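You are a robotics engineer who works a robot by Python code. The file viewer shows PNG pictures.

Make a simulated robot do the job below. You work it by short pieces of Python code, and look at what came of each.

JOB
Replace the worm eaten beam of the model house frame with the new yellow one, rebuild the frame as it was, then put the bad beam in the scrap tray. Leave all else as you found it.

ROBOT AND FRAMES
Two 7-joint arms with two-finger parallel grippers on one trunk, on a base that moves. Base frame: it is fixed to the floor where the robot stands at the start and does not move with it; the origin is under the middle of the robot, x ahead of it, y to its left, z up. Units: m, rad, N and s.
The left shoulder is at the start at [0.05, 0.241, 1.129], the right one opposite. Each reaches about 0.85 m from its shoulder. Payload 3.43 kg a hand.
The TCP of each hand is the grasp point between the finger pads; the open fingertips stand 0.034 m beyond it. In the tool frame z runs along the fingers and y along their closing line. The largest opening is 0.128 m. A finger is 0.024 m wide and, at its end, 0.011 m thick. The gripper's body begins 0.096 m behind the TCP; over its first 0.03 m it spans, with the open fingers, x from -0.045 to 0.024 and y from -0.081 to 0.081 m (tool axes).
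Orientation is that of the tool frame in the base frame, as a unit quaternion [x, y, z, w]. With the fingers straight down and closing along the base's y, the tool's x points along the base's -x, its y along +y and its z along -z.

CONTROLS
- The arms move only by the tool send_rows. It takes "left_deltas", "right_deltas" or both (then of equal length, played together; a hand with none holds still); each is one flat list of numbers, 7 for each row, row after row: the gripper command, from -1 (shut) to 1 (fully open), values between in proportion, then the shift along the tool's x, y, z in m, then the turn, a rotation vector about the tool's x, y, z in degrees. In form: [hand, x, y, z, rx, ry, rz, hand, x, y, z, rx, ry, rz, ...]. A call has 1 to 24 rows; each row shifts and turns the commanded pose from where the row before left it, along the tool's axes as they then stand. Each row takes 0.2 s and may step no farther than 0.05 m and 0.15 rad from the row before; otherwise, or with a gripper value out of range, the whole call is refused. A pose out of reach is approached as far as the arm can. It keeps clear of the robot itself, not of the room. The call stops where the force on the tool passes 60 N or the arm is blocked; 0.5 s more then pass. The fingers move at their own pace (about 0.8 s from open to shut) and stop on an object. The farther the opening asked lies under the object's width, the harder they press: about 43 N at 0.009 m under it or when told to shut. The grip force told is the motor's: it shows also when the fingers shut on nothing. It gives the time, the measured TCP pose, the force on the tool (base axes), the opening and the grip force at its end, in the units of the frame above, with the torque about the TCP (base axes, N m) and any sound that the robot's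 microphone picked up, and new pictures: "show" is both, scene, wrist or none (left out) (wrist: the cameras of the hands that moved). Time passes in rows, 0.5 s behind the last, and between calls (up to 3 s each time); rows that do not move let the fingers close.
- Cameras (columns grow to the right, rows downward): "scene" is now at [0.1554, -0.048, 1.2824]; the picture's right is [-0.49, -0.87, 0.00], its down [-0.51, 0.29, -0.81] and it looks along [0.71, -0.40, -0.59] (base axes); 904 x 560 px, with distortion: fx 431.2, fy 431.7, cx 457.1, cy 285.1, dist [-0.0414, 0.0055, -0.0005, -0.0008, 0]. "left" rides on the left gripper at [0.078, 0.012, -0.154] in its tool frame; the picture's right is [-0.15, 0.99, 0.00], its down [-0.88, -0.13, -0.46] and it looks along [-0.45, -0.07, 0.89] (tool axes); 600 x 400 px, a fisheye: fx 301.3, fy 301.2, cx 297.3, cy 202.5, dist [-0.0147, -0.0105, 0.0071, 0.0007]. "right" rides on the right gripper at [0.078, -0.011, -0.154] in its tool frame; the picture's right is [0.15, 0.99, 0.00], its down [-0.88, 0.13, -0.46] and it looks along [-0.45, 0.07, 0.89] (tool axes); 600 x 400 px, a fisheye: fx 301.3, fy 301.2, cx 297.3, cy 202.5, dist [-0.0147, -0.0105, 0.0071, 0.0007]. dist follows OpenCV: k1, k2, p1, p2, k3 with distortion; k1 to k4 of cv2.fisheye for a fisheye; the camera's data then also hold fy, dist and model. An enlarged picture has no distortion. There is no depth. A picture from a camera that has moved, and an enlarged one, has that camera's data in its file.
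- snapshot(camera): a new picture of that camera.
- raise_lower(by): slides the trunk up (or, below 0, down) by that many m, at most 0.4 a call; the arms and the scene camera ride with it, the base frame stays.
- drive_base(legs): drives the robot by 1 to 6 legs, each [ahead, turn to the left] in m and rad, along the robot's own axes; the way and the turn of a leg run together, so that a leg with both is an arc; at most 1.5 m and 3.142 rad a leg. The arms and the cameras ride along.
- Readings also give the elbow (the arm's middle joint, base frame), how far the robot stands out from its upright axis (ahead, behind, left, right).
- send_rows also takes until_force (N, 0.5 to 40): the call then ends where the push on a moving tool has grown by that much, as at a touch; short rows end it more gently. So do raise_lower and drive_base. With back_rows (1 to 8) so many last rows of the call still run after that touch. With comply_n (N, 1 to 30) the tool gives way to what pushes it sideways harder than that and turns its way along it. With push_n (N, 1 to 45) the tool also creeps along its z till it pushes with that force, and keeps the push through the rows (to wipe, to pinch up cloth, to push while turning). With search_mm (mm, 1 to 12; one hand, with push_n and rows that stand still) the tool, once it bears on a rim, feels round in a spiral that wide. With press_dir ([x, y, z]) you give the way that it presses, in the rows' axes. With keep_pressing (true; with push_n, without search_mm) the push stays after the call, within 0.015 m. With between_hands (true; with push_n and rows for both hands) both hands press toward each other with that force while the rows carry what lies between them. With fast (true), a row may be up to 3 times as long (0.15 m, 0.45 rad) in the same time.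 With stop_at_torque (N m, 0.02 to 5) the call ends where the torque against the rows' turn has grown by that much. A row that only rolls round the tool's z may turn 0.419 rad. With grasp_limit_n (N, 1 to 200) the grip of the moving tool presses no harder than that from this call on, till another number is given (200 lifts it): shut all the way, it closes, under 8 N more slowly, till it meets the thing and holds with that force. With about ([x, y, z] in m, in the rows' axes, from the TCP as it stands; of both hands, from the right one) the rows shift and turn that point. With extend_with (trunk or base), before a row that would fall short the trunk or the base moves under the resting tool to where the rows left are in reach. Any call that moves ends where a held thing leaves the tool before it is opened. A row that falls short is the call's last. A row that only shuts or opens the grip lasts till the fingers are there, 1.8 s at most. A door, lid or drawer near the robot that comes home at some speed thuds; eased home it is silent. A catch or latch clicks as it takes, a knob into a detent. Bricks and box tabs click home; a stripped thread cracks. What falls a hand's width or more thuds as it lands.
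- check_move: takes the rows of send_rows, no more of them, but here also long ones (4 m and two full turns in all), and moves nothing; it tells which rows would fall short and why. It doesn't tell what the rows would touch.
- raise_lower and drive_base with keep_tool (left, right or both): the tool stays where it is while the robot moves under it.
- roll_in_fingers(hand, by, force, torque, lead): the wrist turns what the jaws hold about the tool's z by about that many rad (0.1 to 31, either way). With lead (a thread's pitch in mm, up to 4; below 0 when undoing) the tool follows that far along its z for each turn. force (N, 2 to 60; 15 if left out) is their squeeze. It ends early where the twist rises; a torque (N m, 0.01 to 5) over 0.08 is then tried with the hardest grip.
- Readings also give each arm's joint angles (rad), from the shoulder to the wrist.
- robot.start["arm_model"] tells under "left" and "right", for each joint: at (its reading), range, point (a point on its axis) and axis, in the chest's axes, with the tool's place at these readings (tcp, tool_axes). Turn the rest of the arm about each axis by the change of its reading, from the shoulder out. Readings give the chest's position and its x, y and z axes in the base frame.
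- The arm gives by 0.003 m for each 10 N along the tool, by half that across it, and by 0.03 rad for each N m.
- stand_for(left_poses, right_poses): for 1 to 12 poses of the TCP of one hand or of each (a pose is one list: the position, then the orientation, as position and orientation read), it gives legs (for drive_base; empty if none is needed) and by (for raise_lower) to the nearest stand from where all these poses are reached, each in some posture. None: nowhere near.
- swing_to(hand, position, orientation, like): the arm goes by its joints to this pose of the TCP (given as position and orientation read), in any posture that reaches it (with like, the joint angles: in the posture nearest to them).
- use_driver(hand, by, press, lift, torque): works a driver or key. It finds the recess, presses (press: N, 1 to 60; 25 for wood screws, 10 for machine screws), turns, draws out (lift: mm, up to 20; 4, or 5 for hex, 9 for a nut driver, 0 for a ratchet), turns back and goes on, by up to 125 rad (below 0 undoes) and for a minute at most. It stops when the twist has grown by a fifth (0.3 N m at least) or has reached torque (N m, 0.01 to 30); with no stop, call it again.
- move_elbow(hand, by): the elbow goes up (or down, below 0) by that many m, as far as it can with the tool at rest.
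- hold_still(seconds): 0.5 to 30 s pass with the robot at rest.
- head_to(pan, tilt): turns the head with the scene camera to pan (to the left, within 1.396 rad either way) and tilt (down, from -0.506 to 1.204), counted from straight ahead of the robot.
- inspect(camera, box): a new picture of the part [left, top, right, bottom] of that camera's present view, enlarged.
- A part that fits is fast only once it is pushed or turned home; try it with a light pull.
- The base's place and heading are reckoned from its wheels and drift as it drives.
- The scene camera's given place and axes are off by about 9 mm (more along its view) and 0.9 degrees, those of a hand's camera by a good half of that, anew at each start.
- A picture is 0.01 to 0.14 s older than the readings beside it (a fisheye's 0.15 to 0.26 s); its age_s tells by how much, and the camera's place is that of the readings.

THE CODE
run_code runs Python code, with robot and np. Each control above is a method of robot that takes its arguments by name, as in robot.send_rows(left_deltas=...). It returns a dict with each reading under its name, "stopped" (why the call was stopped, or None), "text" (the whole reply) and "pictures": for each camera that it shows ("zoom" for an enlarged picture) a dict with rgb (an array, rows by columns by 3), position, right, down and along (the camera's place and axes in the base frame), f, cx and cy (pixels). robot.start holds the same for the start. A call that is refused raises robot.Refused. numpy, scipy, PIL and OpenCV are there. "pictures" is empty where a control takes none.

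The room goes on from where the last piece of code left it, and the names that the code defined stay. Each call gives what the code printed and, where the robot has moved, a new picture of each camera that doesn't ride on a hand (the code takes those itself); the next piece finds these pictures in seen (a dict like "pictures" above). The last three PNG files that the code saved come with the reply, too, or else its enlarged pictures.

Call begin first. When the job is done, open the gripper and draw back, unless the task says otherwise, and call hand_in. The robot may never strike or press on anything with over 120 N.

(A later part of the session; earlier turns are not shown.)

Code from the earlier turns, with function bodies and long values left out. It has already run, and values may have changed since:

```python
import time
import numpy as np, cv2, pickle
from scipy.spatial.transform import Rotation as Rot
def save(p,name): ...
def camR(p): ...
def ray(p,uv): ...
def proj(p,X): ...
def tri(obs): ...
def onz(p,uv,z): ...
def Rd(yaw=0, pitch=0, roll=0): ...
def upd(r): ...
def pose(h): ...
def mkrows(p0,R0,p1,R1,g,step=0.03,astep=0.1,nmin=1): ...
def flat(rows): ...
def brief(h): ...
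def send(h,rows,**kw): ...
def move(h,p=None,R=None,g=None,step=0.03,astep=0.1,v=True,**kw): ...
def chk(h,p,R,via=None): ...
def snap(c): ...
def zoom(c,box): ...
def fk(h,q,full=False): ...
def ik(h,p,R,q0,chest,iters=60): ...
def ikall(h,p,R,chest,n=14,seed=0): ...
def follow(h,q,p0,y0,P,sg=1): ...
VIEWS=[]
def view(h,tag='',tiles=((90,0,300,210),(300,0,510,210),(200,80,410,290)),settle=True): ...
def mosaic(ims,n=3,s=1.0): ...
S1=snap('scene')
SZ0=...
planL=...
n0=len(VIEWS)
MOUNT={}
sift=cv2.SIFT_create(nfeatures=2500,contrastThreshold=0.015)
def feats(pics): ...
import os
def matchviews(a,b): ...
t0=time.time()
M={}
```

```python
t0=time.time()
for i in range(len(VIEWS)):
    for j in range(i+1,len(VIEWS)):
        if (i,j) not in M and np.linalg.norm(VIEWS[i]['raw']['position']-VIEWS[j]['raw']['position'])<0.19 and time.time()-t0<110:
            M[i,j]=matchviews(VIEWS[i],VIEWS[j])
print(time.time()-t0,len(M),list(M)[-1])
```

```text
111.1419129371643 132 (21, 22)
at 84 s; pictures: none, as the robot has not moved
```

```python
import scipy.sparse as sp
from scipy.sparse.csgraph import connected_components
off=np.r_[0,np.cumsum([len(v['n']) for v in VIEWS])]
I=np.concatenate([off[i]+m[0] for (i,j),m in M.items()]);J=np.concatenate([off[j]+m[1] for (i,j),m in M.items()])
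nc,lab=connected_components(sp.coo_matrix((np.ones(len(I)),(I,J)),shape=(off[-1],)*2),directed=False)
vid=np.repeat(np.arange(len(VIEWS)),np.diff(off));NN=np.concatenate([v['n'] for v in VIEWS])
cnt=np.bincount(lab);keep=np.where(cnt[lab]>=4)[0]
# drop tracks inconsistent within a view
import collections
tr=collections.defaultdict(dict);bad=set()
for k in keep:
    d=tr[lab[k]]
    if vid[k] in d:
        if np.abs(NN[k]-NN[d[vid[k]]]).max()>0.004: bad.add(lab[k])
    else: d[vid[k]]=k
tr=[d for l,d in tr.items() if l not in bad and len(d)>=4]
ov=np.array([v for d in tr for v in d]);op=np.array([i for i,d in enumerate(tr) for v in d]);on=NN[[k for d in tr for k in d.values()]]
print(len(tr),len(ov),np.bincount(ov))
def skew(v):
    S=np.zeros(v.shape[:-1]+(3,3));S[...,0,1]=-v[...,2];S[...,0,2]=v[...,1];S[...,1,0]=v[...,2];S[...,1,2]=-v[...,0];S[...,2,0]=-v[...,1];S[...,2,1]=v[...,0];return S
def BA(C0,Rc0,hid,sp_t=0.001,sp_r=0.002,iters=12):
    nv=len(C0);npn=op.max()+1
    C=C0.copy();Rc=Rc0.copy();nh=hid.max()+1;he=np.zeros((nh,6))
    d=np.einsum('nij,nj->ni',Rc[ov],np.c_[on,np.ones(len(on))]);d/=np.linalg.norm(d,axis=1,keepdims=True)
    Mx=np.eye(3)-d[:,:,None]*d[:,None,:];A=np.zeros((npn,3,3));b=np.zeros((npn,3));np.add.at(A,op,Mx);np.add.at(b,op,np.einsum('nij,nj->ni',Mx,C[ov]))
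    X=np.linalg.solve(A+1e-9*np.eye(3),b[...,None])[...,0]
    for it in range(iters):
        c=np.einsum('nji,nj->ni',Rc[ov],X[op]-C[ov]);r=c[:,:2]/c[:,2:]-on
        e=np.linalg.norm(r,axis=1);sc=max(0.0006,0.01*0.5**it);w=1/(1+(e/sc)**2)/0.002**2
        Jc=np.zeros((len(c),2,3));Jc[:,0,0]=Jc[:,1,1]=1/c[:,2];Jc[:,:,2]=-c[:,:2]/c[:,2:]**2
        JX=Jc@Rc[ov].transpose(0,2,1);Jv=np.concatenate([-Jc,Jc@skew(c)],2)
        U=np.zeros((nv,6,6));np.add.at(U,ov,w[:,None,None]*Jv.transpose(0,2,1)@Jv);gv=np.zeros((nv,6));np.add.at(gv,ov,w[:,None]*np.einsum('nij,ni->nj',Jv,r))
        V=np.zeros((npn,3,3));np.add.at(V,op,w[:,None,None]*JX.transpose(0,2,1)@JX);gp=np.zeros((npn,3));np.add.at(gp,op,w[:,None]*np.einsum('nij,ni->nj',JX,r))
        W=np.zeros((npn,nv,6,3));W[op,ov]=w[:,None,None]*Jv.transpose(0,2,1)@JX;W=W.reshape(npn,nv*6,3)
        Vi=np.linalg.inv(V+1.0*np.eye(3));WV=W@Vi
        n=nv*6+nh*6;H=np.zeros((n,n));g=np.zeros(n)
        H[:nv*6,:nv*6]=-WV.transpose(1,0,2).reshape(nv*6,-1)@W.transpose(1,0,2).reshape(nv*6,-1).T;g[:nv*6]=gv.ravel()-np.einsum('pij,pj->i',WV,gp)
        Pw=np.diag([1/sp_t**2]*3+[1/sp_r**2]*3);dev=np.zeros((nv,6))
        for v in range(nv):
            s=slice(6*v,6*v+6);H[s,s]+=U[v];hs=slice(6*nv+6*hid[v],6*nv+6*hid[v]+6)
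            dev[v]=np.r_[Rc0[v].T@(C[v]-C0[v]),Rot.from_matrix(Rc0[v].T@Rc[v]).as_rotvec()]-he[hid[v]]
            H[s,s]+=Pw;H[hs,hs]+=Pw;H[s,hs]-=Pw;H[hs,s]-=Pw;g[s]+=Pw@dev[v];g[hs]-=Pw@dev[v]
        Ph=np.tile([1/0.005**2]*3+[1/0.01**2]*3,nh);H[6*nv:,6*nv:]+=np.diag(Ph);g[6*nv:]+=Ph*he.ravel()
        dx=-np.linalg.solve(H,g);dv=dx[:6*nv].reshape(nv,6);he+=dx[6*nv:].reshape(nh,6)
        X-=np.einsum('pij,pj->pi',Vi,gp+np.einsum('pij,i->pj',W,dx[:6*nv]))
        C+=np.einsum('nij,nj->ni',Rc,dv[:,:3]);Rc=Rc@Rot.from_rotvec(dv[:,3:]).as_matrix()
    print('median err',np.median(e),'he mm',he[:,:3]*1e3,'deg',np.degrees(he[:,3:]));print('dev std mm',dev[:,:3].std(0)*1e3,'deg',np.degrees(dev[:,3:].std(0)))
    return C,Rc,he,X,dev,np.sqrt(np.diag(np.linalg.inv(H))[6*nv:])
hid=np.array([0 if v['h']=='left' else 1 for v in VIEWS])
resA=BA(np.array([v['raw']['position'] for v in VIEWS]),np.array([camR(v['raw']) for v in VIEWS]),hid)
resB=BA(np.array([v['p']+v['R']@MOUNT[v['h']][1] for v in VIEWS]),np.array([v['R']@MOUNT[v['h']][0] for v in VIEWS]),hid)
print(resA[5])
print(np.c_[resA[4][:,:3]*1e3,np.degrees(resA[4][:,3:]),resB[4][:,:3]*1e3,np.degrees(resB[4][:,3:])].round(2))
```

```text
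4991 32206 [1222 1416 1751 1241 1425 1582 1595 1138 1536  941  944  893 1391 1723 1892 1311 1387 1780 1369 1375 1221 1757 1316]
median err 0.0003215844916175048 he mm [[-2.704  -3.2693 -0.8125]
 [-3.27   -2.7357 -0.8947]] deg [[ 0.0384  0.0887 -0.0736]
 [-0.2827 -0.0142 -0.1948]]
dev std mm [0.444  0.433  0.6456] deg [0.046  0.0483 0.0472]
median err 0.0003211673957757916 he mm [[-2.7017 -3.3984 -1.6494]
 [-3.7148 -3.102  -1.697 ]] deg [[ 0.0454  0.0722 -0.0058]
 [-0.2741 -0.0301 -0.1285]]
dev std mm [0.4803 0.496  0.6804] deg [0.0527 0.0543 0.0636]
[0.0004 0.0008 0.0014 0.0007 0.0009 0.0014 0.0004 0.0007 0.0014 0.0007 0.0009 0.0014]
[[-0.69  0.56  1.06  0.04 -0.03 -0.08  0.76 -1.02  0.43 -0.1  -0.04 -0.1 ]
 [-0.11 -0.31  0.16 -0.05 -0.01 -0.03  0.44  0.61 -0.39 -0.04 -0.03 -0.02]
 [-0.25  0.8  -0.96  0.06 -0.01 -0.08 -0.02  0.51  0.09  0.08  0.03 -0.03]
 [ 0.76  0.03 -0.33  0.01  0.05  0.09  0.19 -0.34  0.22 -0.01  0.05  0.03]
 [ 0.15  0.58 -0.21 -0.04 -0.07  0.01  0.58  0.12  0.93  0.02 -0.05 -0.08]
 [-0.23 -0.88 -0.91 -0.05 -0.05  0.08 -0.84  0.03 -0.33 -0.1  -0.03  0.  ]
 [-0.47 -0.92 -0.2   0.03 -0.02 -0.02  0.35  0.36 -0.76 -0.01  0.01  0.16]
 [-0.26 -0.11  1.38 -0.02 -0.04  0.02  0.32 -0.17 -0.55 -0.01 -0.09 -0.06]
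 [-0.75  0.09 -0.38  0.04  0.1  -0.   -0.01 -0.87 -0.4   0.06  0.11  0.04]
 [ 0.63 -0.26 -0.07  0.03  0.06 -0.04 -1.35  0.38  0.49  0.09  0.03 -0.  ]
 [ 0.31 -0.14 -0.52 -0.09  0.04 -0.03 -0.02  0.51 -0.54 -0.07  0.01  0.09]
 [ 0.78  0.44  0.95  0.03 -0.01  0.07 -0.54 -0.25  0.75  0.06  0.   -0.04]
 [-0.07 -0.11 -0.52 -0.02 -0.05  0.03 -0.5  -0.21 -1.25  0.02 -0.02 -0.01]
 [-0.79 -0.06  0.73  0.03 -0.05  0.02  0.2  -1.2  -0.81 -0.04 -0.09 -0.1 ]
 [-0.08 -0.22  0.26 -0.02  0.07 -0.03  0.25  0.07  0.29  0.03  0.02 -0.02]
 [ 0.25 -0.13 -0.72  0.01 -0.   -0.04  0.71  0.55 -0.97 -0.02 -0.03  0.06]
 [-0.21  0.1  -0.84  0.04  0.02 -0.01 -0.01 -0.16 -0.3   0.01  0.    0.01]
 [ 0.24  0.48  0.59 -0.06 -0.06 -0.05  0.07  0.33  1.52 -0.03  0.04  0.05]
 [-0.12  0.38  0.54  0.02  0.09 -0.05 -0.36  0.36  0.45 -0.02  0.02 -0.09]
 [ 0.5  -0.62  0.54 -0.08 -0.05  0.01 -0.12  0.11  0.66  0.04 -0.01  0.05]
 [ 0.3  -0.32  0.03  0.08  0.02  0.02 -0.04 -0.5  -0.52 -0.02  0.04  0.08]
 [-0.4   0.15 -0.5   0.05  0.01  0.01 -0.31  0.1   0.76  0.07 -0.1  -0.03]
 [ 0.26  0.21 -0.13 -0.04  0.01  0.07  0.    0.41  0.11 -0.04  0.12 -0.02]]
at 84 s; pictures: none, as the robot has not moved
```

```python
def prior(v):
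    h=v['h'];C=(v['raw']['position']+v['p']+v['R']@MOUNT[h][1])/2
    R=Rot.from_matrix([camR(v['raw']),v['R']@MOUNT[h][0]]).mean([2,1]).as_matrix()
    return C,R
pr=[prior(v) for v in VIEWS]
C,Rc,he,X,dev,sg=BA(np.array([a for a,b in pr]),np.array([b for a,b in pr]),hid,0.0005,0.001)
print(sg)
HE={}
for k,h in enumerate(('left','right')):
    Rm,tm=MOUNT[h];HE[h]=(Rm@Rot.from_rotvec(he[k,3:]).as_matrix(),tm+Rm@he[k,:3]);print(h,HE[h][1])
for v,c,R in zip(VIEWS,C,Rc): v['C']=c;v['Rc']=R
c_=np.einsum('nji,nj->ni',Rc[ov],X[op]-C[ov]);e_=np.linalg.norm(c_[:,:2]/c_[:,2:]-on,axis=1)
good=np.bincount(op,e_<0.001)>=4
Xg=X[good]
import matplotlib;matplotlib.use('Agg');import matplotlib.pyplot as plt
fig,ax=plt.subplots(1,3,figsize=(18,7))
k=Xg[:,2]>0.9
ax[0].scatter(Xg[k,1],Xg[k,0],c=Xg[k,2],s=4,cmap='jet');ax[0].set_aspect(1);ax[0].invert_xaxis();ax[0].grid()
ax[1].scatter(Xg[k,0],Xg[k,2],s=3);ax[1].grid();ax[1].set_xlim(0.4,0.7)
k=Xg[:,2]<0.76
ax[2].scatter(Xg[k,1],Xg[k,2],s=2);ax[2].grid();ax[2].set_ylim(0.7,0.76)
plt.tight_layout();plt.savefig('a.png');plt.close()
```

```text
median err 0.0003232816126776181 he mm [[-2.7133 -3.4258 -1.1564]
 [-3.5335 -2.9642 -1.2155]] deg [[ 0.0427  0.0836 -0.0517]
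 [-0.2813 -0.0225 -0.1733]]
dev std mm [0.2515 0.3023 0.5192] deg [0.037  0.0424 0.0371]
[0.0002 0.0004 0.0008 0.0004 0.0005 0.0007 0.0002 0.0004 0.0008 0.0004 0.0005 0.0007]
left [ 0.0815  0.0096 -0.1539]
right [ 0.0794 -0.0146 -0.1527]
Traceback (most recent call last):
  File "code26", line 16, in <module>
    import matplotlib;matplotlib.use('Agg');import matplotlib.pyplot as plt
    ^^^^^^^^^^^^^^^^^
ModuleNotFoundError: No module named 'matplotlib'
at 84 s; pictures: none, as the robot has not moved
```

```python
hh,ed=np.histogram(Xg[:,2],np.arange(0.70,1.10,0.001))
print([(round(e+0.0005,4),int(n)) for e,n in zip(ed,hh) if n>=5])
k=(Xg[:,2]<0.73)&(Xg[:,2]>0.705);A=np.c_[np.ones(k.sum()),Xg[k,0]-0.55,Xg[k,1]];w=np.ones(k.sum())
for i in range(10):
    s=np.linalg.lstsq(A*w[:,None],Xg[k,2]*w,rcond=None)[0];rr=A@s-Xg[k,2];w=1/np.sqrt(1+(rr/0.0005)**2)
print('table',s,np.median(np.abs(rr)))
def cam(z,C,Rc):
    d=dict(z);d['position']=np.array(C);d['right'],d['down'],d['along']=Rc.T;return d
def ortho(pics,z,x0,x1,y0,y1,res=0.0004):
    xs=np.arange(x1,x0,-res);ys=np.arange(y1,y0,-res);XX,YY=np.meshgrid(xs,ys,indexing='ij')
    P=np.stack([XX.ravel(),YY.ravel(),np.full(XX.size,z)],1);o=np.zeros(XX.shape+(3,),np.uint8)
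    for p in pics:
        uv=proj(p,P).reshape(XX.shape+(2,)).astype(np.float32)
        im=cv2.remap(p['rgb'],uv[...,0],uv[...,1],cv2.INTER_LINEAR)
        m=(uv[...,0]>0)&(uv[...,0]<p['rgb'].shape[1]-1)&(uv[...,1]>0)&(uv[...,1]<p['rgb'].shape[0]-1);o[m]=im[m]
    for x in np.arange(np.ceil(x0/0.02)*0.02,x1,0.02):
        r=int(round((x1-x)/res));cv2.line(o,(0,r),(8,r),(255,255,0));cv2.putText(o,'%.2f'%x,(10,r+4),0,0.4,(255,255,0))
    for y in np.arange(np.ceil(y0/0.02)*0.02,y1,0.02):
        c=int(round((y1-y)/res));cv2.line(o,(c,0),(c,8),(255,255,0));cv2.putText(o,'%.2f'%y,(c-14,20),0,0.4,(255,255,0))
    return o
def pics(v): return [cam(z,v['C'],v['Rc']) for z in v['z']]
save(ortho(pics(VIEWS[2]),0.988,0.39,0.70,-0.19,0.19),'a.png')
```

```text
[(np.float64(0.7135), 5), (np.float64(0.7155), 13), (np.float64(0.7165), 44), (np.float64(0.7175), 232), (np.float64(0.7185), 1486), (np.float64(0.7195), 844), (np.float64(0.7205), 144), (np.float64(0.7215), 37), (np.float64(0.7225), 13), (np.float64(0.7405), 14), (np.float64(0.7415), 9), (np.float64(0.7455), 5), (np.float64(0.7465), 16), (np.float64(0.7475), 29), (np.float64(0.7485), 188), (np.float64(0.7495), 139), (np.float64(0.7505), 18), (np.float64(0.7515), 5), (np.float64(0.7765), 22), (np.float64(0.7775), 12), (np.float64(0.7975), 6), (np.float64(0.7985), 5), (np.float64(0.7995), 5), (np.float64(0.8015), 10), (np.float64(0.8025), 5), (np.float64(0.8035), 9), (np.float64(0.8325), 6), (np.float64(0.8515), 5), (np.float64(0.8785), 5), (np.float64(0.9275), 14), (np.float64(0.9285), 17), (np.float64(0.9295), 10), (np.float64(0.9405), 6), (np.float64(0.9525), 18), (np.float64(0.9535), 7), (np.float64(0.9645), 12), (np.float64(0.9655), 21), (np.float64(0.9765), 176), (np.float64(0.9775), 54), (np.float64(0.9885), 149), (np.float64(0.9895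), 41), (np.float64(1.0005), 19), (np.float64(1.0725), 57)]
table [ 0.7188 -0.0004  0.0002] 0.00036796319084658746
at 84 s; pictures: a.png
```

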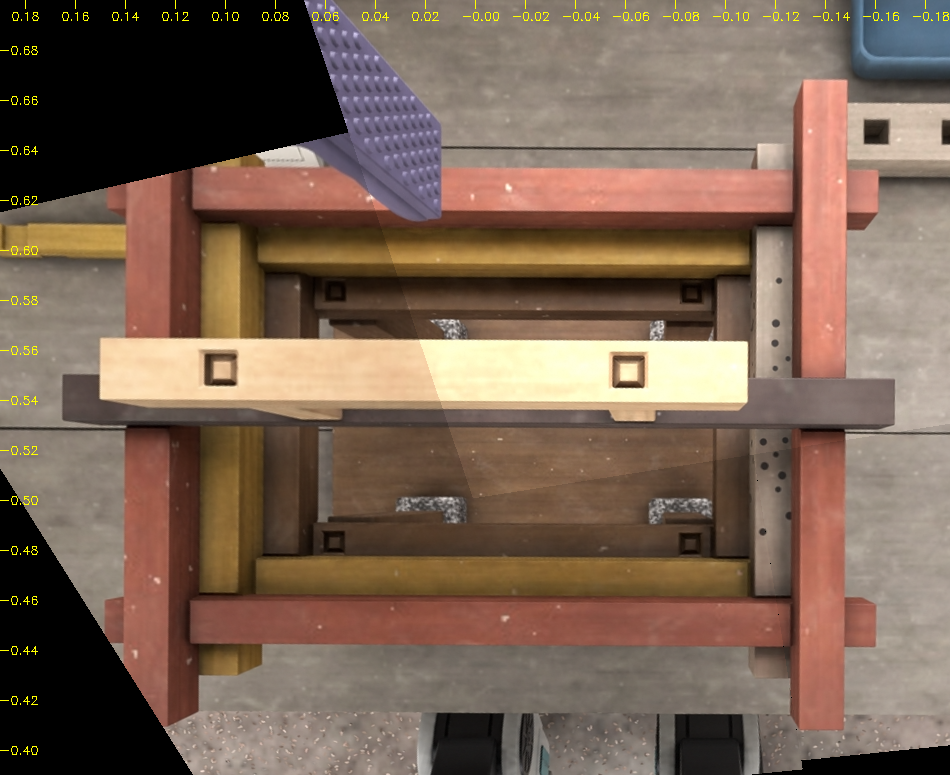

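```python
lib4 = r'''
from scipy.ndimage import map_coordinates, gaussian_filter
# a beam: dict(c=centre of top face, R (cols: length, width, up), L,w,h)
def beam(c,yaw,L,w=0.018,h=0.022): return dict(c=np.array(c,float),R=Rot.from_euler('z',yaw,degrees=True).as_matrix(),L=L,w=w,h=h)
def bstr(b):
    e=Rot.from_matrix(b['R']).as_euler('ZYX',degrees=True)
    return 'c=%s yaw=%.2f pitch=%.2f roll=%.2f L=%.1f w=%.1f h=%.1f'%(np.round(b['c']*1e3,1),*e,b['L']*1e3,b['w']*1e3,b['h']*1e3)
def boxof(b,inf=0.): return (b['c']-b['R'][:,2]*b['h']/2,b['R'],np.array([b['L'],b['w'],b['h']])/2+inf)
def handboxes(p,R,op,inf=0.002):
    B=[]
    for s in(-1,1):
        B.append((p+R@[0,s*(op/2+0.007),0.012],R,np.array([0.012,0.007,0.022])+inf))
        B.append((p+R@[0,s*(op/2+0.012),-0.053],R,np.array([0.015,0.012,0.043])+inf))
    B.append((p+R@[-0.01,0,-0.15],R,np.array([0.035,0.095,0.056])+inf))
    return B
def hidden(o,P,boxes,eps=0.0006):
    hid=np.zeros(len(P),bool);D=P-o;Ld=np.linalg.norm(D,axis=1)
    for c,R,hs in boxes:
        oo=(o-c)@R;dd=D@R;dd=np.where(np.abs(dd)<1e-12,1e-12,dd)
        t1=(-hs-oo)/dd;t2=(hs-oo)/dd;tn=np.minimum(t1,t2).max(1);tf=np.maximum(t1,t2).min(1)
        hid|=(tn<tf)&(tn<1-eps/Ld)&(tf>0)
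    return hid
def edgepts(b,ds=0.004):
    # unit coords (u in -.5...5, v, w in -1..0), tangent axis, the two face normals
    U=[];T=[];N1=[];N2=[];E=np.eye(3);dims=[b['L'],b['w'],b['h']]
    for ax in range(3):
        o=[a for a in range(3) if a!=ax]
        n=max(5,int(dims[ax]/(ds if ax==0 else ds/2)));t=np.linspace(-.5,.5,n+2)[1:-1]
        if ax==0:
            pass
        for s1 in(-1,1):
            for s2 in(-1,1):
                tt=t
                if ax==0:
                    for q in b.get('tn' if s2>0 else 'bn',[]): tt=tt[np.abs(np.abs(tt*b['L'])-q)>0.013]
                u=np.zeros((len(tt),3));u[:,ax]=tt;u[:,o[0]]=s1*.5;u[:,o[1]]=s2*.5;u[:,2]-=.5
                U.append(u);T.append(np.tile(E[ax],(len(tt),1)));N1.append(np.tile(E[o[0]]*s1,(len(tt),1)));N2.append(np.tile(E[o[1]]*s2,(len(tt),1)))
    return [np.concatenate(x) for x in(U,T,N1,N2)]
def bpts(b,U): return b['c']+(U*[b['L'],b['w'],b['h']])@b['R'].T
def prep(p):
    if '_g' not in p:
        p['_g']=[gaussian_filter(np.log(p['rgb'][...,k].astype(np.float32)+25),0.7) for k in range(3)]
    return p['_g']
def measure(p,b,others,rad=0.002,thr=0.012):
    U,T,N1,N2=edgepts(b);P=bpts(b,U);o=np.array(p['position']);V=o-P;V/=np.linalg.norm(V,axis=1,keepdims=True)
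    a1=((N1@b['R'].T)*V).sum(1);a2=((N2@b['R'].T)*V).sum(1)
    k=(np.maximum(a1,a2)>0.12)&(np.minimum(np.abs(a1),np.abs(a2))>0.05)&(((P-o)@camR(p))[:,2]>0.03)
    if not k.any(): return None
    U,T,P=U[k],T[k],P[k];uv=proj(p,P);H,W=p['rgb'].shape[:2]
    k=(uv[:,0]>6)&(uv[:,0]<W-7)&(uv[:,1]>6)&(uv[:,1]<H-7)
    if not k.any(): return None
    U,T,P,uv=U[k],T[k],P[k],uv[k]
    k=~hidden(o,P,list(others)+p.get('occ',[]))
    if not k.any(): return None
    U,T,P,uv=U[k],T[k],P[k],uv[k]
    t=proj(p,P+0.001*T@b['R'].T)-uv;tl=np.linalg.norm(t,axis=1);t/=tl[:,None];n=np.c_[-t[:,1],t[:,0]]
    sc=p['f']/((P-o)@camR(p))[:,2];r=np.maximum(rad*sc,2.0);Rm=int(np.ceil(r.max()))+1
    s=np.arange(-Rm,Rm+0.01,0.5);tt=np.linspace(-1,1,7)
    G=uv[:,None,None,:]+s[None,:,None,None]*n[:,None,None,:]+(tt[None,:]*np.clip(tl*1.2,1.5,8)[:,None])[:,None,:,None]*t[:,None,None,:]
    pr=np.stack([map_coordinates(g,[G[...,1],G[...,0]],order=1,mode='nearest').mean(2) for g in prep(p)],-1)
    g=np.linalg.norm(pr[:,2:]-pr[:,:-2],axis=-1);s=s[1:-1]
    pk=np.zeros_like(g,bool);pk[:,1:-1]=(g[:,1:-1]>=g[:,2:])&(g[:,1:-1]>g[:,:-2])
    sco=np.where(pk&(np.abs(s)[None]<=r[:,None]),np.sqrt(g)*np.exp(-0.5*(s[None]/(0.8*r[:,None]))**2),0)
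    j=sco.argmax(1);i=np.arange(len(j));j=np.clip(j,1,len(s)-2)
    gm,g0,gp=g[i,j-1],g[i,j],g[i,j+1];d=s[j]+0.5*np.clip(0.5*(gm-gp)/np.minimum(gm-2*g0+gp,-1e-9),-1,1)
    k=(sco.max(1)>0)&(g0>thr)&(tl>0.15*sc*0.001)
    if not k.any(): return None
    return dict(p=p,U=U[k],n=n[k],uv=(uv+n*d[:,None])[k],sc=sc[k],g=g0[k])
def bapply(b,x):
    c=dict(b);c['c']=b['c']+b['R']@x[:3];c['R']=b['R']@Rot.from_rotvec(x[3:6]).as_matrix();c['L']=b['L']+x[6];c['w']=b['w']+x[7];c['h']=b['h']+x[8];return c
def fitbeam(b,ps,others=(),sig=(3e-3,3e-3,3e-3,.02,.02,.03,0,0,0),rads=(0.003,0.002,0.001,0.0007),v=False):
    sig=np.array(sig,float);fr=np.where(sig>0)[0];x=np.zeros(9);ms=[]
    for rad in rads:
        cur=bapply(b,x);ms=[m for m in(measure(p,cur,others,rad) for p in ps) if m is not None]
        if not ms: return b,None
        def res(x):
            c=bapply(b,x);return np.concatenate([((proj(m['p'],bpts(c,m['U']))-m['uv'])*m['n']).sum(1)/m['sc'] for m in ms])
        w0=np.concatenate([np.clip(m['g']/0.06,0.15,1) for m in ms])
        r0=res(x);J=np.stack([(res(x+np.eye(9)[k]*1e-5)-r0)/1e-5 for k in fr],1);dx=np.zeros(len(fr))
        for it in range(12):
            r=r0+J@dx;s=max(0.00015,rad*0.7**it*0.6);w=w0/(1+(r/s)**2)/0.0005**2
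            H=J.T@(J*w[:,None])+np.diag(1/sig[fr]**2);dx-=np.linalg.solve(H,J.T@(w*r)+(x[fr]+dx)/sig[fr]**2)
        x[fr]+=dx
    sd=np.zeros(9);sd[fr]=np.sqrt(np.diag(np.linalg.inv(H)))
    return bapply(b,x),dict(n=len(r),med=round(float(np.median(np.abs(r)))*1e3,3),sd=np.r_[sd[:3]*1e3,np.degrees(sd[3:6])].round(2))
def overlay(p,bs,others=None,col=(0,255,0)):
    im=p['rgb'].copy();o=np.array(p['position']);bs=list(bs)
    for b in bs:
        U,T,N1,N2=edgepts(b,0.002);P=bpts(b,U)
        k=~hidden(o,P,[boxof(x,-0.0003) for x in (bs if others is None else others)]+[boxof(b,-0.0003)]+p.get('occ',[]))&(((P-o)@camR(p))[:,2]>0.03)
        if not k.any(): continue
        for u in proj(p,P[k]):
            if abs(u).max()<5000: cv2.circle(im,(int(u[0]*16),int(u[1]*16)),12,col,-1,cv2.LINE_AA,4)
    return im
'''
open('lib4.py','w').write(lib4); exec(lib4)
cx,cy,yw=0.538,-0.004,-0.35
Rf=Rot.from_euler('z',yw,degrees=True).as_matrix()
def fb(dx,dy,z,yaw,L,**k):
    b=beam(np.array([cx,cy,z])+Rf@[dx,dy,0],yaw+yw,L);b.update(k);return b
B=dict(ridge=fb(0,0,1.0727,90,0.19),black=fb(0,0,1.0008,90,0.32,bn=[0.135]),
 rsL=fb(0,0.135,0.9888,0,0.26,tn=[0.0],bn=[0.093]),rsR=fb(0,-0.135,0.9888,0,0.26,tn=[0.0],bn=[0.093]),
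 rlN=fb(-0.093,0,0.9768,90,0.32,tn=[0.135],bn=[0.115]),rlF=fb(0.093,0,0.9768,90,0.32,tn=[0.135],bn=[0.115]),
 ysL=fb(0,0.115,0.965,0,0.23,tn=[0.093],bn=[0.075]),ysR=fb(0,-0.115,0.965,0,0.23,tn=[0.093],bn=[0.075]),
 ylN=fb(-0.075,0,0.9528,90,0.28,tn=[0.115],bn=[0.096]),ylF=fb(0.075,0,0.9528,90,0.28,tn=[0.115],bn=[0.096]))
for v in VIEWS:
    v['P']=pics(v)
    for p in v['P']: p['occ']=handboxes(v['p'],v['R'],0.128)
save(mosaic([overlay(p,B.values()) for p in VIEWS[2]['P']+VIEWS[6]['P']]),'a.png')
```

```text
at 84 s; pictures: a.png
```

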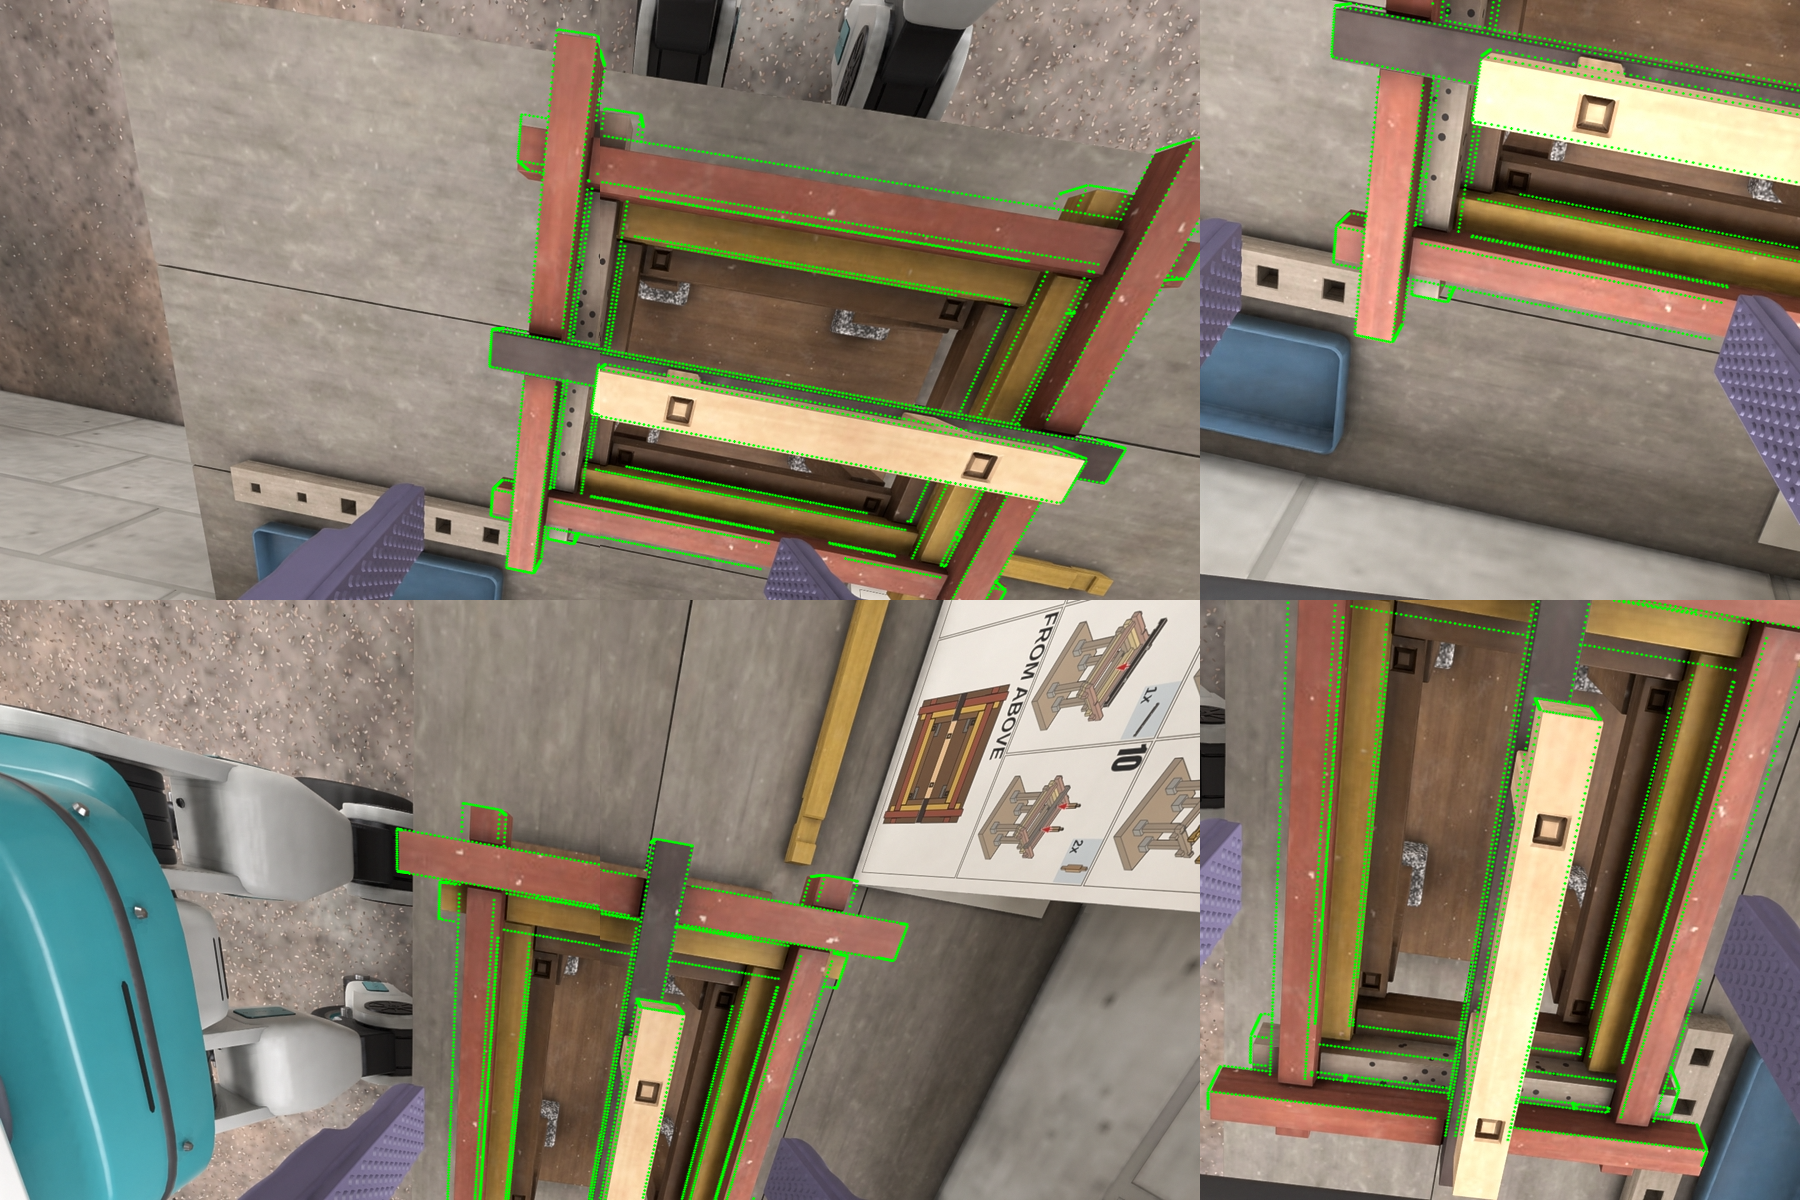

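```python
B.update(rlN=fb(-0.089,0,0.9768,90,0.32,tn=[0.135],bn=[0.117]),rlF=fb(0.089,0,0.9768,90,0.32,tn=[0.135],bn=[0.117]),
 ysL=fb(0,0.117,0.965,0,0.225,tn=[0.089],bn=[0.071]),ysR=fb(0,-0.117,0.965,0,0.225,tn=[0.089],bn=[0.071]),
 ylN=fb(-0.072,0,0.9528,90,0.28,tn=[0.117],bn=[0.099]),ylF=fb(0.072,0,0.9528,90,0.28,tn=[0.117],bn=[0.099]))
ALLP=[p for v in VIEWS for p in v['P']]
t0=time.time()
for k in B:
    B[k],info=fitbeam(B[k],ALLP,[boxof(b,0.0005) for kk,b in B.items() if kk!=k],sig=(3e-3,3e-3,1e-3,.02,.02,.03,5e-3,2e-3,3e-3),rads=(0.003,0.002,0.001))
    print(k,bstr(B[k]),info)
print(time.time()-t0)
save(mosaic([overlay(p,B.values()) for p in VIEWS[2]['P']+VIEWS[6]['P']]),'a.png')
```

```text
ridge c=[ 538.9   -4.1 1072.6] yaw=89.68 pitch=0.02 roll=0.06 L=189.6 w=18.0 h=22.0 {'n': 3360, 'med': 0.04, 'sd': array([0.03, 0.02, 0.05, 0.09, 0.03, 0.01])}
black c=[ 539.    -4.1 1000.6] yaw=89.69 pitch=-0.01 roll=0.44 L=319.6 w=17.7 h=21.4 {'n': 4024, 'med': 0.079, 'sd': array([0.03, 0.02, 0.05, 0.09, 0.02, 0.01])}
rsL c=[539.6 130.8 988.6] yaw=-0.31 pitch=-0.01 roll=0.13 L=259.6 w=17.8 h=21.6 {'n': 3562, 'med': 0.069, 'sd': array([0.04, 0.01, 0.03, 0.07, 0.02, 0.01])}
rsR c=[ 538.2 -139.   988.6] yaw=-0.32 pitch=-0.03 roll=-0.18 L=259.6 w=17.8 h=21.4 {'n': 3409, 'med': 0.067, 'sd': array([0.04, 0.02, 0.03, 0.08, 0.02, 0.01])}
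rlN c=[448.9  -3.6 976.7] yaw=89.70 pitch=0.01 roll=0.31 L=319.6 w=17.9 h=21.4 {'n': 3875, 'med': 0.059, 'sd': array([0.03, 0.01, 0.05, 0.09, 0.02, 0.01])}
rlF c=[628.9  -4.6 976.6] yaw=89.68 pitch=-0.01 roll=-0.03 L=319.5 w=17.8 h=21.4 {'n': 4576, 'med': 0.069, 'sd': array([0.03, 0.02, 0.06, 0.13, 0.03, 0.01])}
ysL c=[539.5 115.5 964.5] yaw=-0.33 pitch=-0.02 roll=0.45 L=229.8 w=17.2 h=21.2 {'n': 1537, 'med': 0.061, 'sd': array([0.05, 0.11, 0.06, 0.17, 0.05, 0.02])}
ysR c=[ 538.2 -123.7  964.8] yaw=-0.31 pitch=-0.03 roll=-1.51 L=229.6 w=17.4 h=25.2 {'n': 1604, 'med': 0.099, 'sd': array([0.05, 0.12, 0.07, 0.23, 0.05, 0.02])}
ylN c=[464.6  -4.8 947.6] yaw=89.70 pitch=0.03 roll=4.59 L=279.8 w=19.2 h=15.1 {'n': 1306, 'med': 0.25, 'sd': array([0.13, 0.05, 0.12, 0.33, 0.08, 0.02])}
ylF c=[611.4  -3.9 950.7] yaw=90.16 pitch=-0.63 roll=-0.53 L=275.9 w=22.2 h=22.6 {'n': 1949, 'med': 0.556, 'sd': array([0.14, 0.18, 0.35, 0.32, 0.18, 0.06])}
12.12162184715271
at 84 s; pictures: a.png
```

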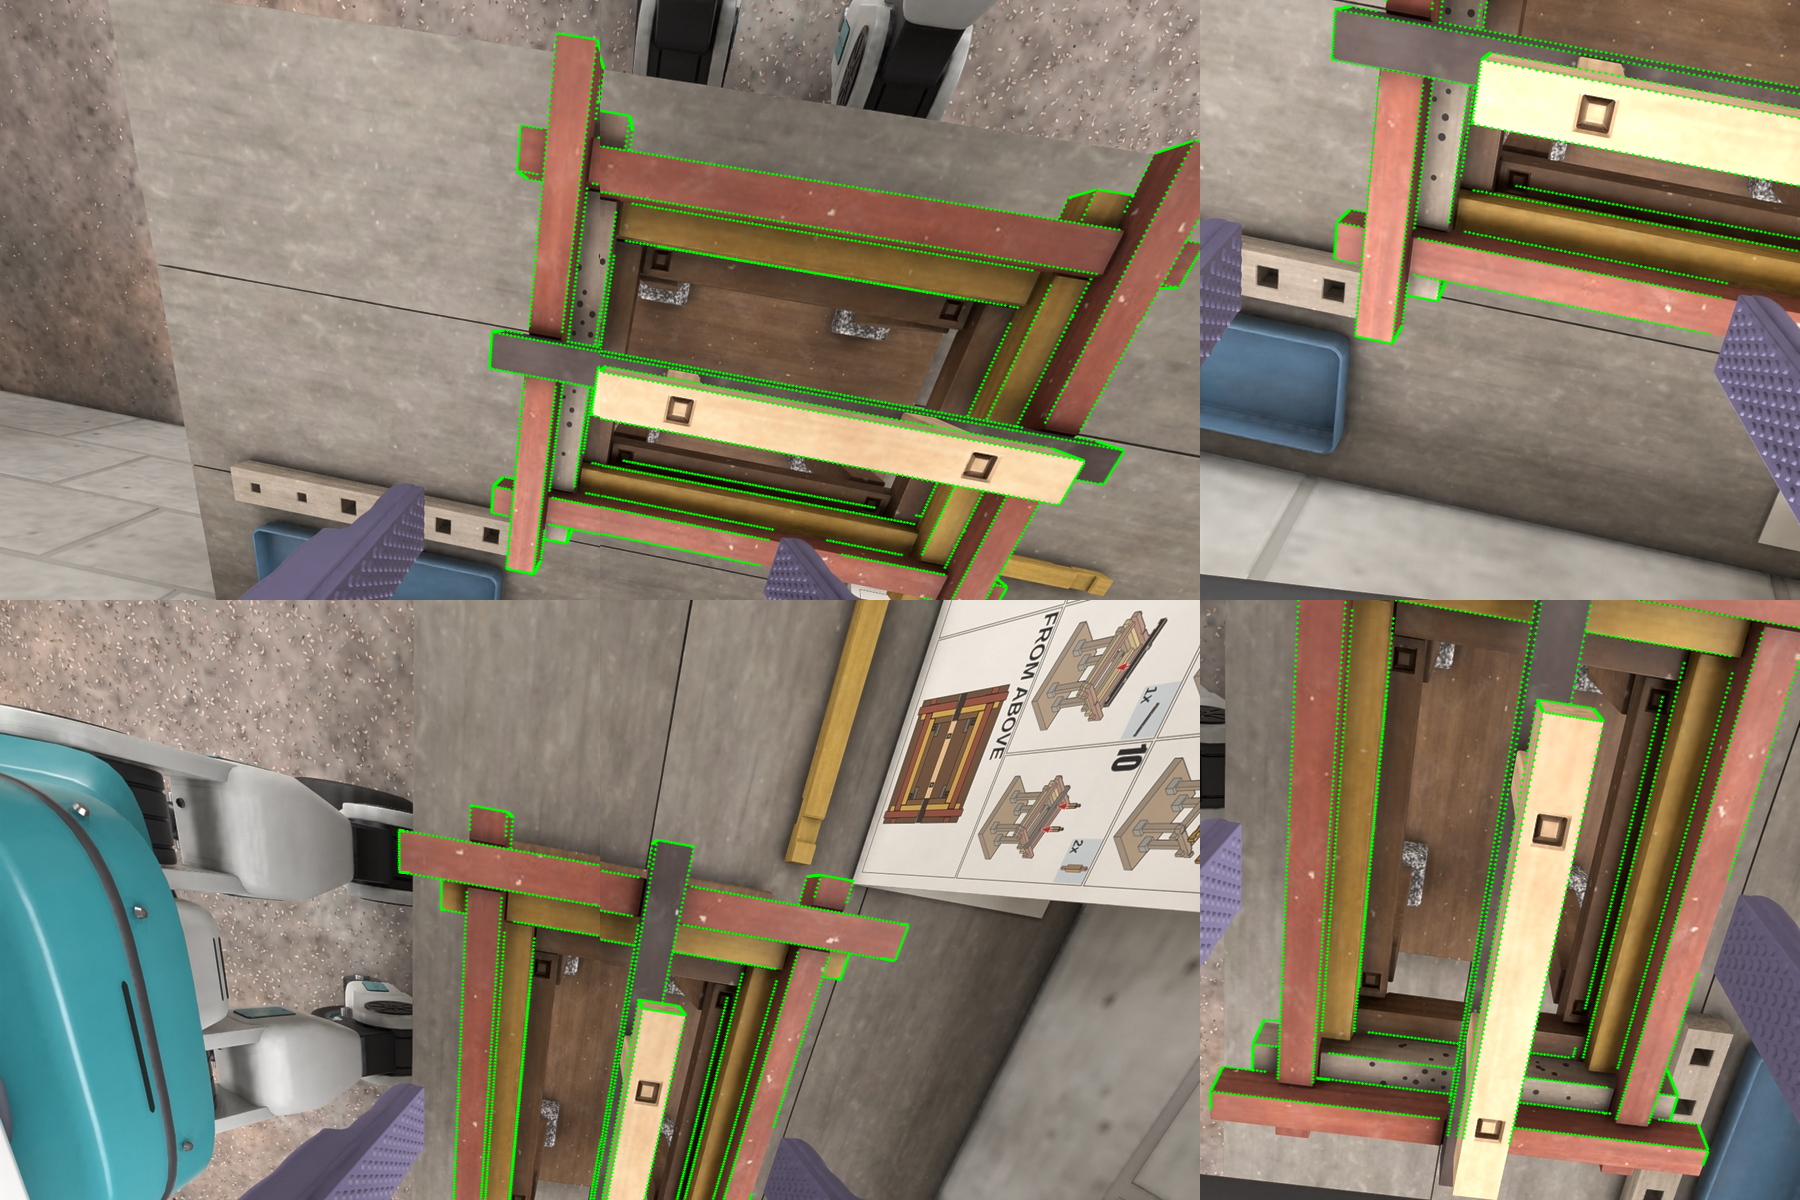

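```python
cx,cy,yw=0.5389,-0.0041,-0.31
Rf=Rot.from_euler('z',yw,degrees=True).as_matrix()
def fb(dx,dy,z,yaw,L,**k):
    b=beam(np.array([cx,cy,z])+Rf@[dx,dy,0],yaw+yw,L-0.0004,0.0178,0.0216);b.update(k);return b
z0=0.9886
HOME=dict(ridge=fb(0,0,z0+0.084,90,0.19),black=fb(0,0,z0+0.012,90,0.32,bn=[0.135]),
 rsL=fb(0,0.135,z0,0,0.26,tn=[0.0],bn=[0.09]),rsR=fb(0,-0.135,z0,0,0.26,tn=[0.0],bn=[0.09]),
 rlN=fb(-0.09,0,z0-0.012,90,0.32,tn=[0.135],bn=[0.12]),rlF=fb(0.09,0,z0-0.012,90,0.32,tn=[0.135],bn=[0.12]),
 ysL=fb(0,0.12,z0-0.024,0,0.23,tn=[0.09],bn=[0.075]),ysR=fb(0,-0.12,z0-0.024,0,0.23,tn=[0.09],bn=[0.075]),
 ylN=fb(-0.075,0,z0-0.036,90,0.29,tn=[0.12],bn=[0.105]),ylF=fb(0.075,0,z0-0.036,90,0.29,tn=[0.12],bn=[0.105]),
 bsL=fb(0,0.105,z0-0.048,0,0.20,tn=[0.075],bn=[0.06]),bsR=fb(0,-0.105,z0-0.048,0,0.20,tn=[0.075],bn=[0.06]),
 blN=fb(-0.06,0,z0-0.06,90,0.26,tn=[0.105]),blF=fb(0.06,0,z0-0.06,90,0.26,tn=[0.105]))
lib5=r'''
def setcam(ps,C,Rc):
    for p in ps: p['position']=np.array(C);p['right'],p['down'],p['along']=np.array(Rc).T
def fitcam(ps,stat,extra=(),sig=(0.0006,0.0012),rads=(0.0025,0.0012,0.0008)):
    C0=np.array(ps[0]['position']);R0=camR(ps[0]);x=np.zeros(6);S=np.array([sig[0]]*3+[sig[1]]*3);stat=list(stat)
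    for rad in rads:
        ms=[]
        for i,b in enumerate(stat):
            oth=[boxof(o,0.0007) for j,o in enumerate(stat) if j!=i]+list(extra)
            for p in ps:
                m=measure(p,b,oth,rad)
                if m is not None: m['P']=bpts(b,m['U']);ms.append(m)
        if not ms: return C0,R0,None
        def res(x):
            setcam(ps,C0+R0@x[:3],R0@Rot.from_rotvec(x[3:]).as_matrix())
            return np.concatenate([((proj(m['p'],m['P'])-m['uv'])*m['n']).sum(1)/m['sc'] for m in ms])
        w0=np.concatenate([np.clip(m['g']/0.06,0.15,1) for m in ms])
        r0=res(x);J=np.stack([(res(x+np.eye(6)[k]*1e-5)-r0)/1e-5 for k in range(6)],1);dx=np.zeros(6)
        for it in range(12):
            r=r0+J@dx;s=max(0.00015,rad*0.7**it*0.6);w=w0/(1+(r/s)**2)/0.0006**2
            H=J.T@(J*w[:,None])+np.diag(1/S**2);dx-=np.linalg.solve(H,J.T@(w*r)+(x+dx)/S**2)
        x+=dx;res(x)
    return np.array(ps[0]['position']),camR(ps[0]),dict(n=len(r),med=round(float(np.median(np.abs(r)))*1e3,3),dx=np.r_[R0@x[:3]*1e3,np.degrees(R0@x[3:])].round(2))
'''
open('lib5.py','w').write(lib5); exec(lib5)
SP=[dict(SZ0[k]) for k in('all','L','R','nl','nr','ml','mr')]
Cn,Rn=np.array(SP[0]['position']),camR(SP[0]);setcam(SP,Cn,Rn)
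top=[HOME[k] for k in('ridge','black','rsL','rsR','rlN','rlF')]
save(overlay(SP[0],HOME.values()),'a.png')
print(fitcam(SP[:1],top,sig=(0.01,0.02),rads=(0.012,0.008,0.005,0.003,0.002))[2])
setcam(SP,SP[0]['position'],camR(SP[0]))
Cs,Rs,info=fitcam(SP,HOME.values(),sig=(0.01,0.02));print(info)
HS=(Rn.T@Rs,Rn.T@(Cs-Cn));print(HS[1],np.degrees(Rot.from_matrix(HS[0]).as_rotvec()))
save(overlay(SP[0],HOME.values()),'b.png')
save(mosaic([SP[4],SP[6]],2),'c.png')
```

```text
{'n': 1067, 'med': 0.097, 'dx': array([ 12.21,   6.02, -12.58,  -0.43,   0.3 ,   0.49])}
{'n': 4427, 'med': 0.11, 'dx': array([-0.19, -0.03, -0.16,  0.01, -0.05,  0.  ])}
[-0.006   0.0011  0.0175] [-0.2561 -0.0717 -0.6398]
at 84 s; pictures: a.png, b.png, c.png
```

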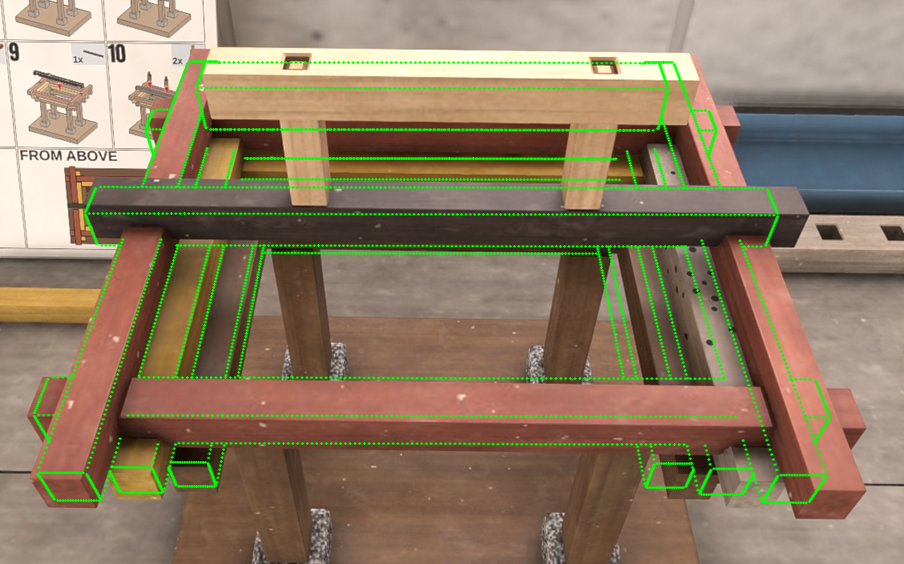

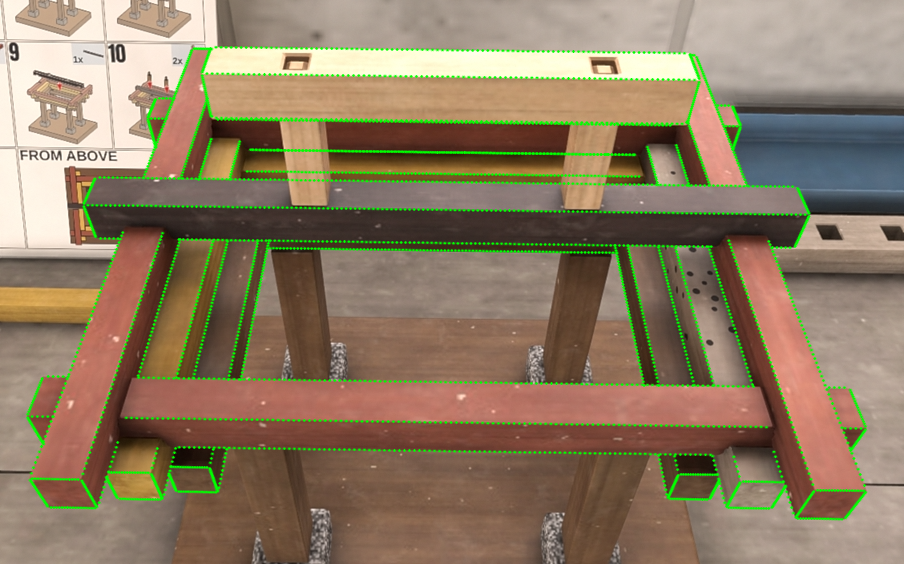

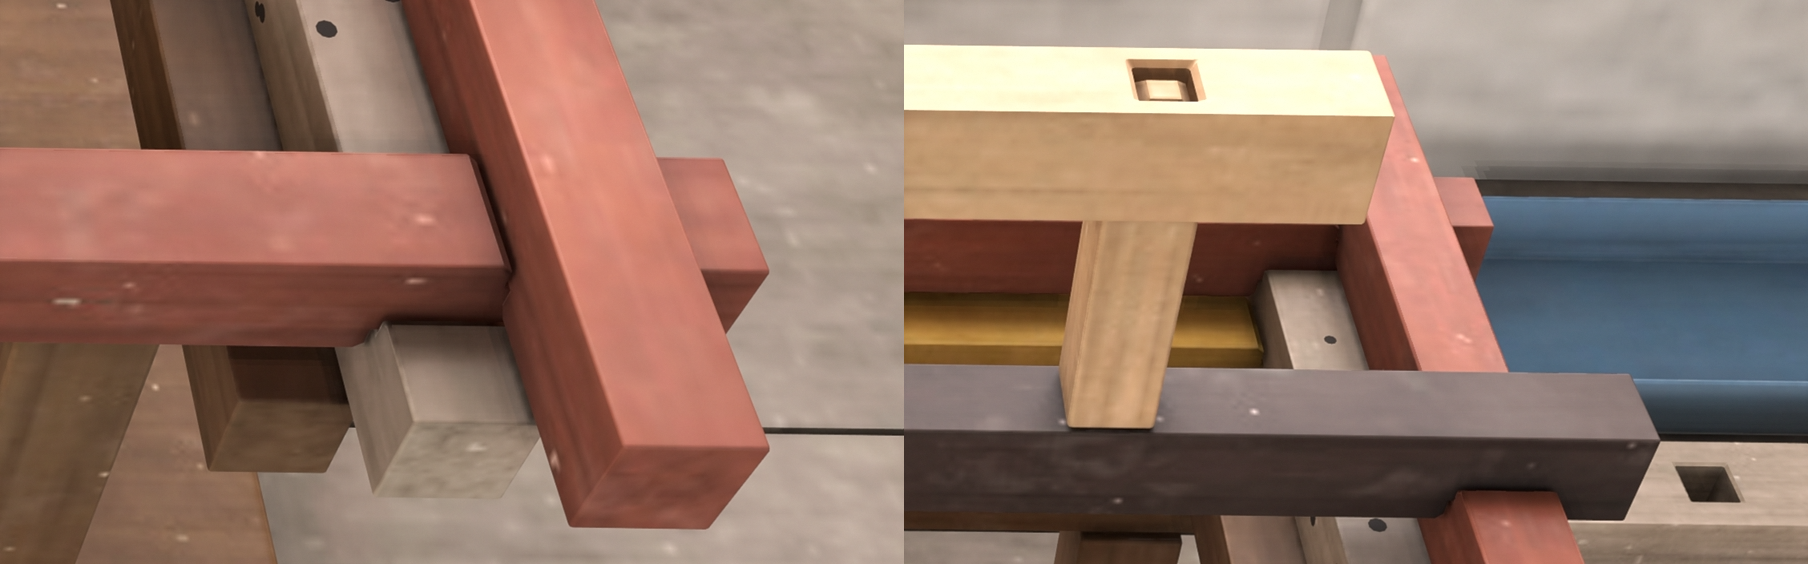

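```python
a=ortho(pics(VIEWS[22]),0.7406,0.33,0.85,0.12,0.62,0.0007)
b=ortho(pics(VIEWS[0]),0.7406,0.33,0.95,-0.62,-0.12,0.0007)
save(mosaic([a,b],2),'a.png')
k=(X[:,1]>0.17)&(X[:,0]>0.69)&(X[:,2]>0.735)&good;Pc=X[k]
A=np.c_[np.ones(len(Pc)),Pc[:,2]-0.719,Pc[:,1]-0.3];w=np.ones(len(Pc))
for i in range(15):
    s=np.linalg.lstsq(A*w[:,None],Pc[:,0]*w,rcond=None)[0];rr=A@s-Pc[:,0];w=1/np.sqrt(1+(rr/0.001)**2)
print('card x = ',s,len(Pc),np.median(np.abs(rr)),Pc.min(0),Pc.max(0))
```

```text
card x =  [0.7388 0.5777 0.0071] 204 0.00033345075253643497 [0.6904 0.1837 0.7362] [0.8595 0.4595 0.9295]
at 84 s; pictures: a.png
```

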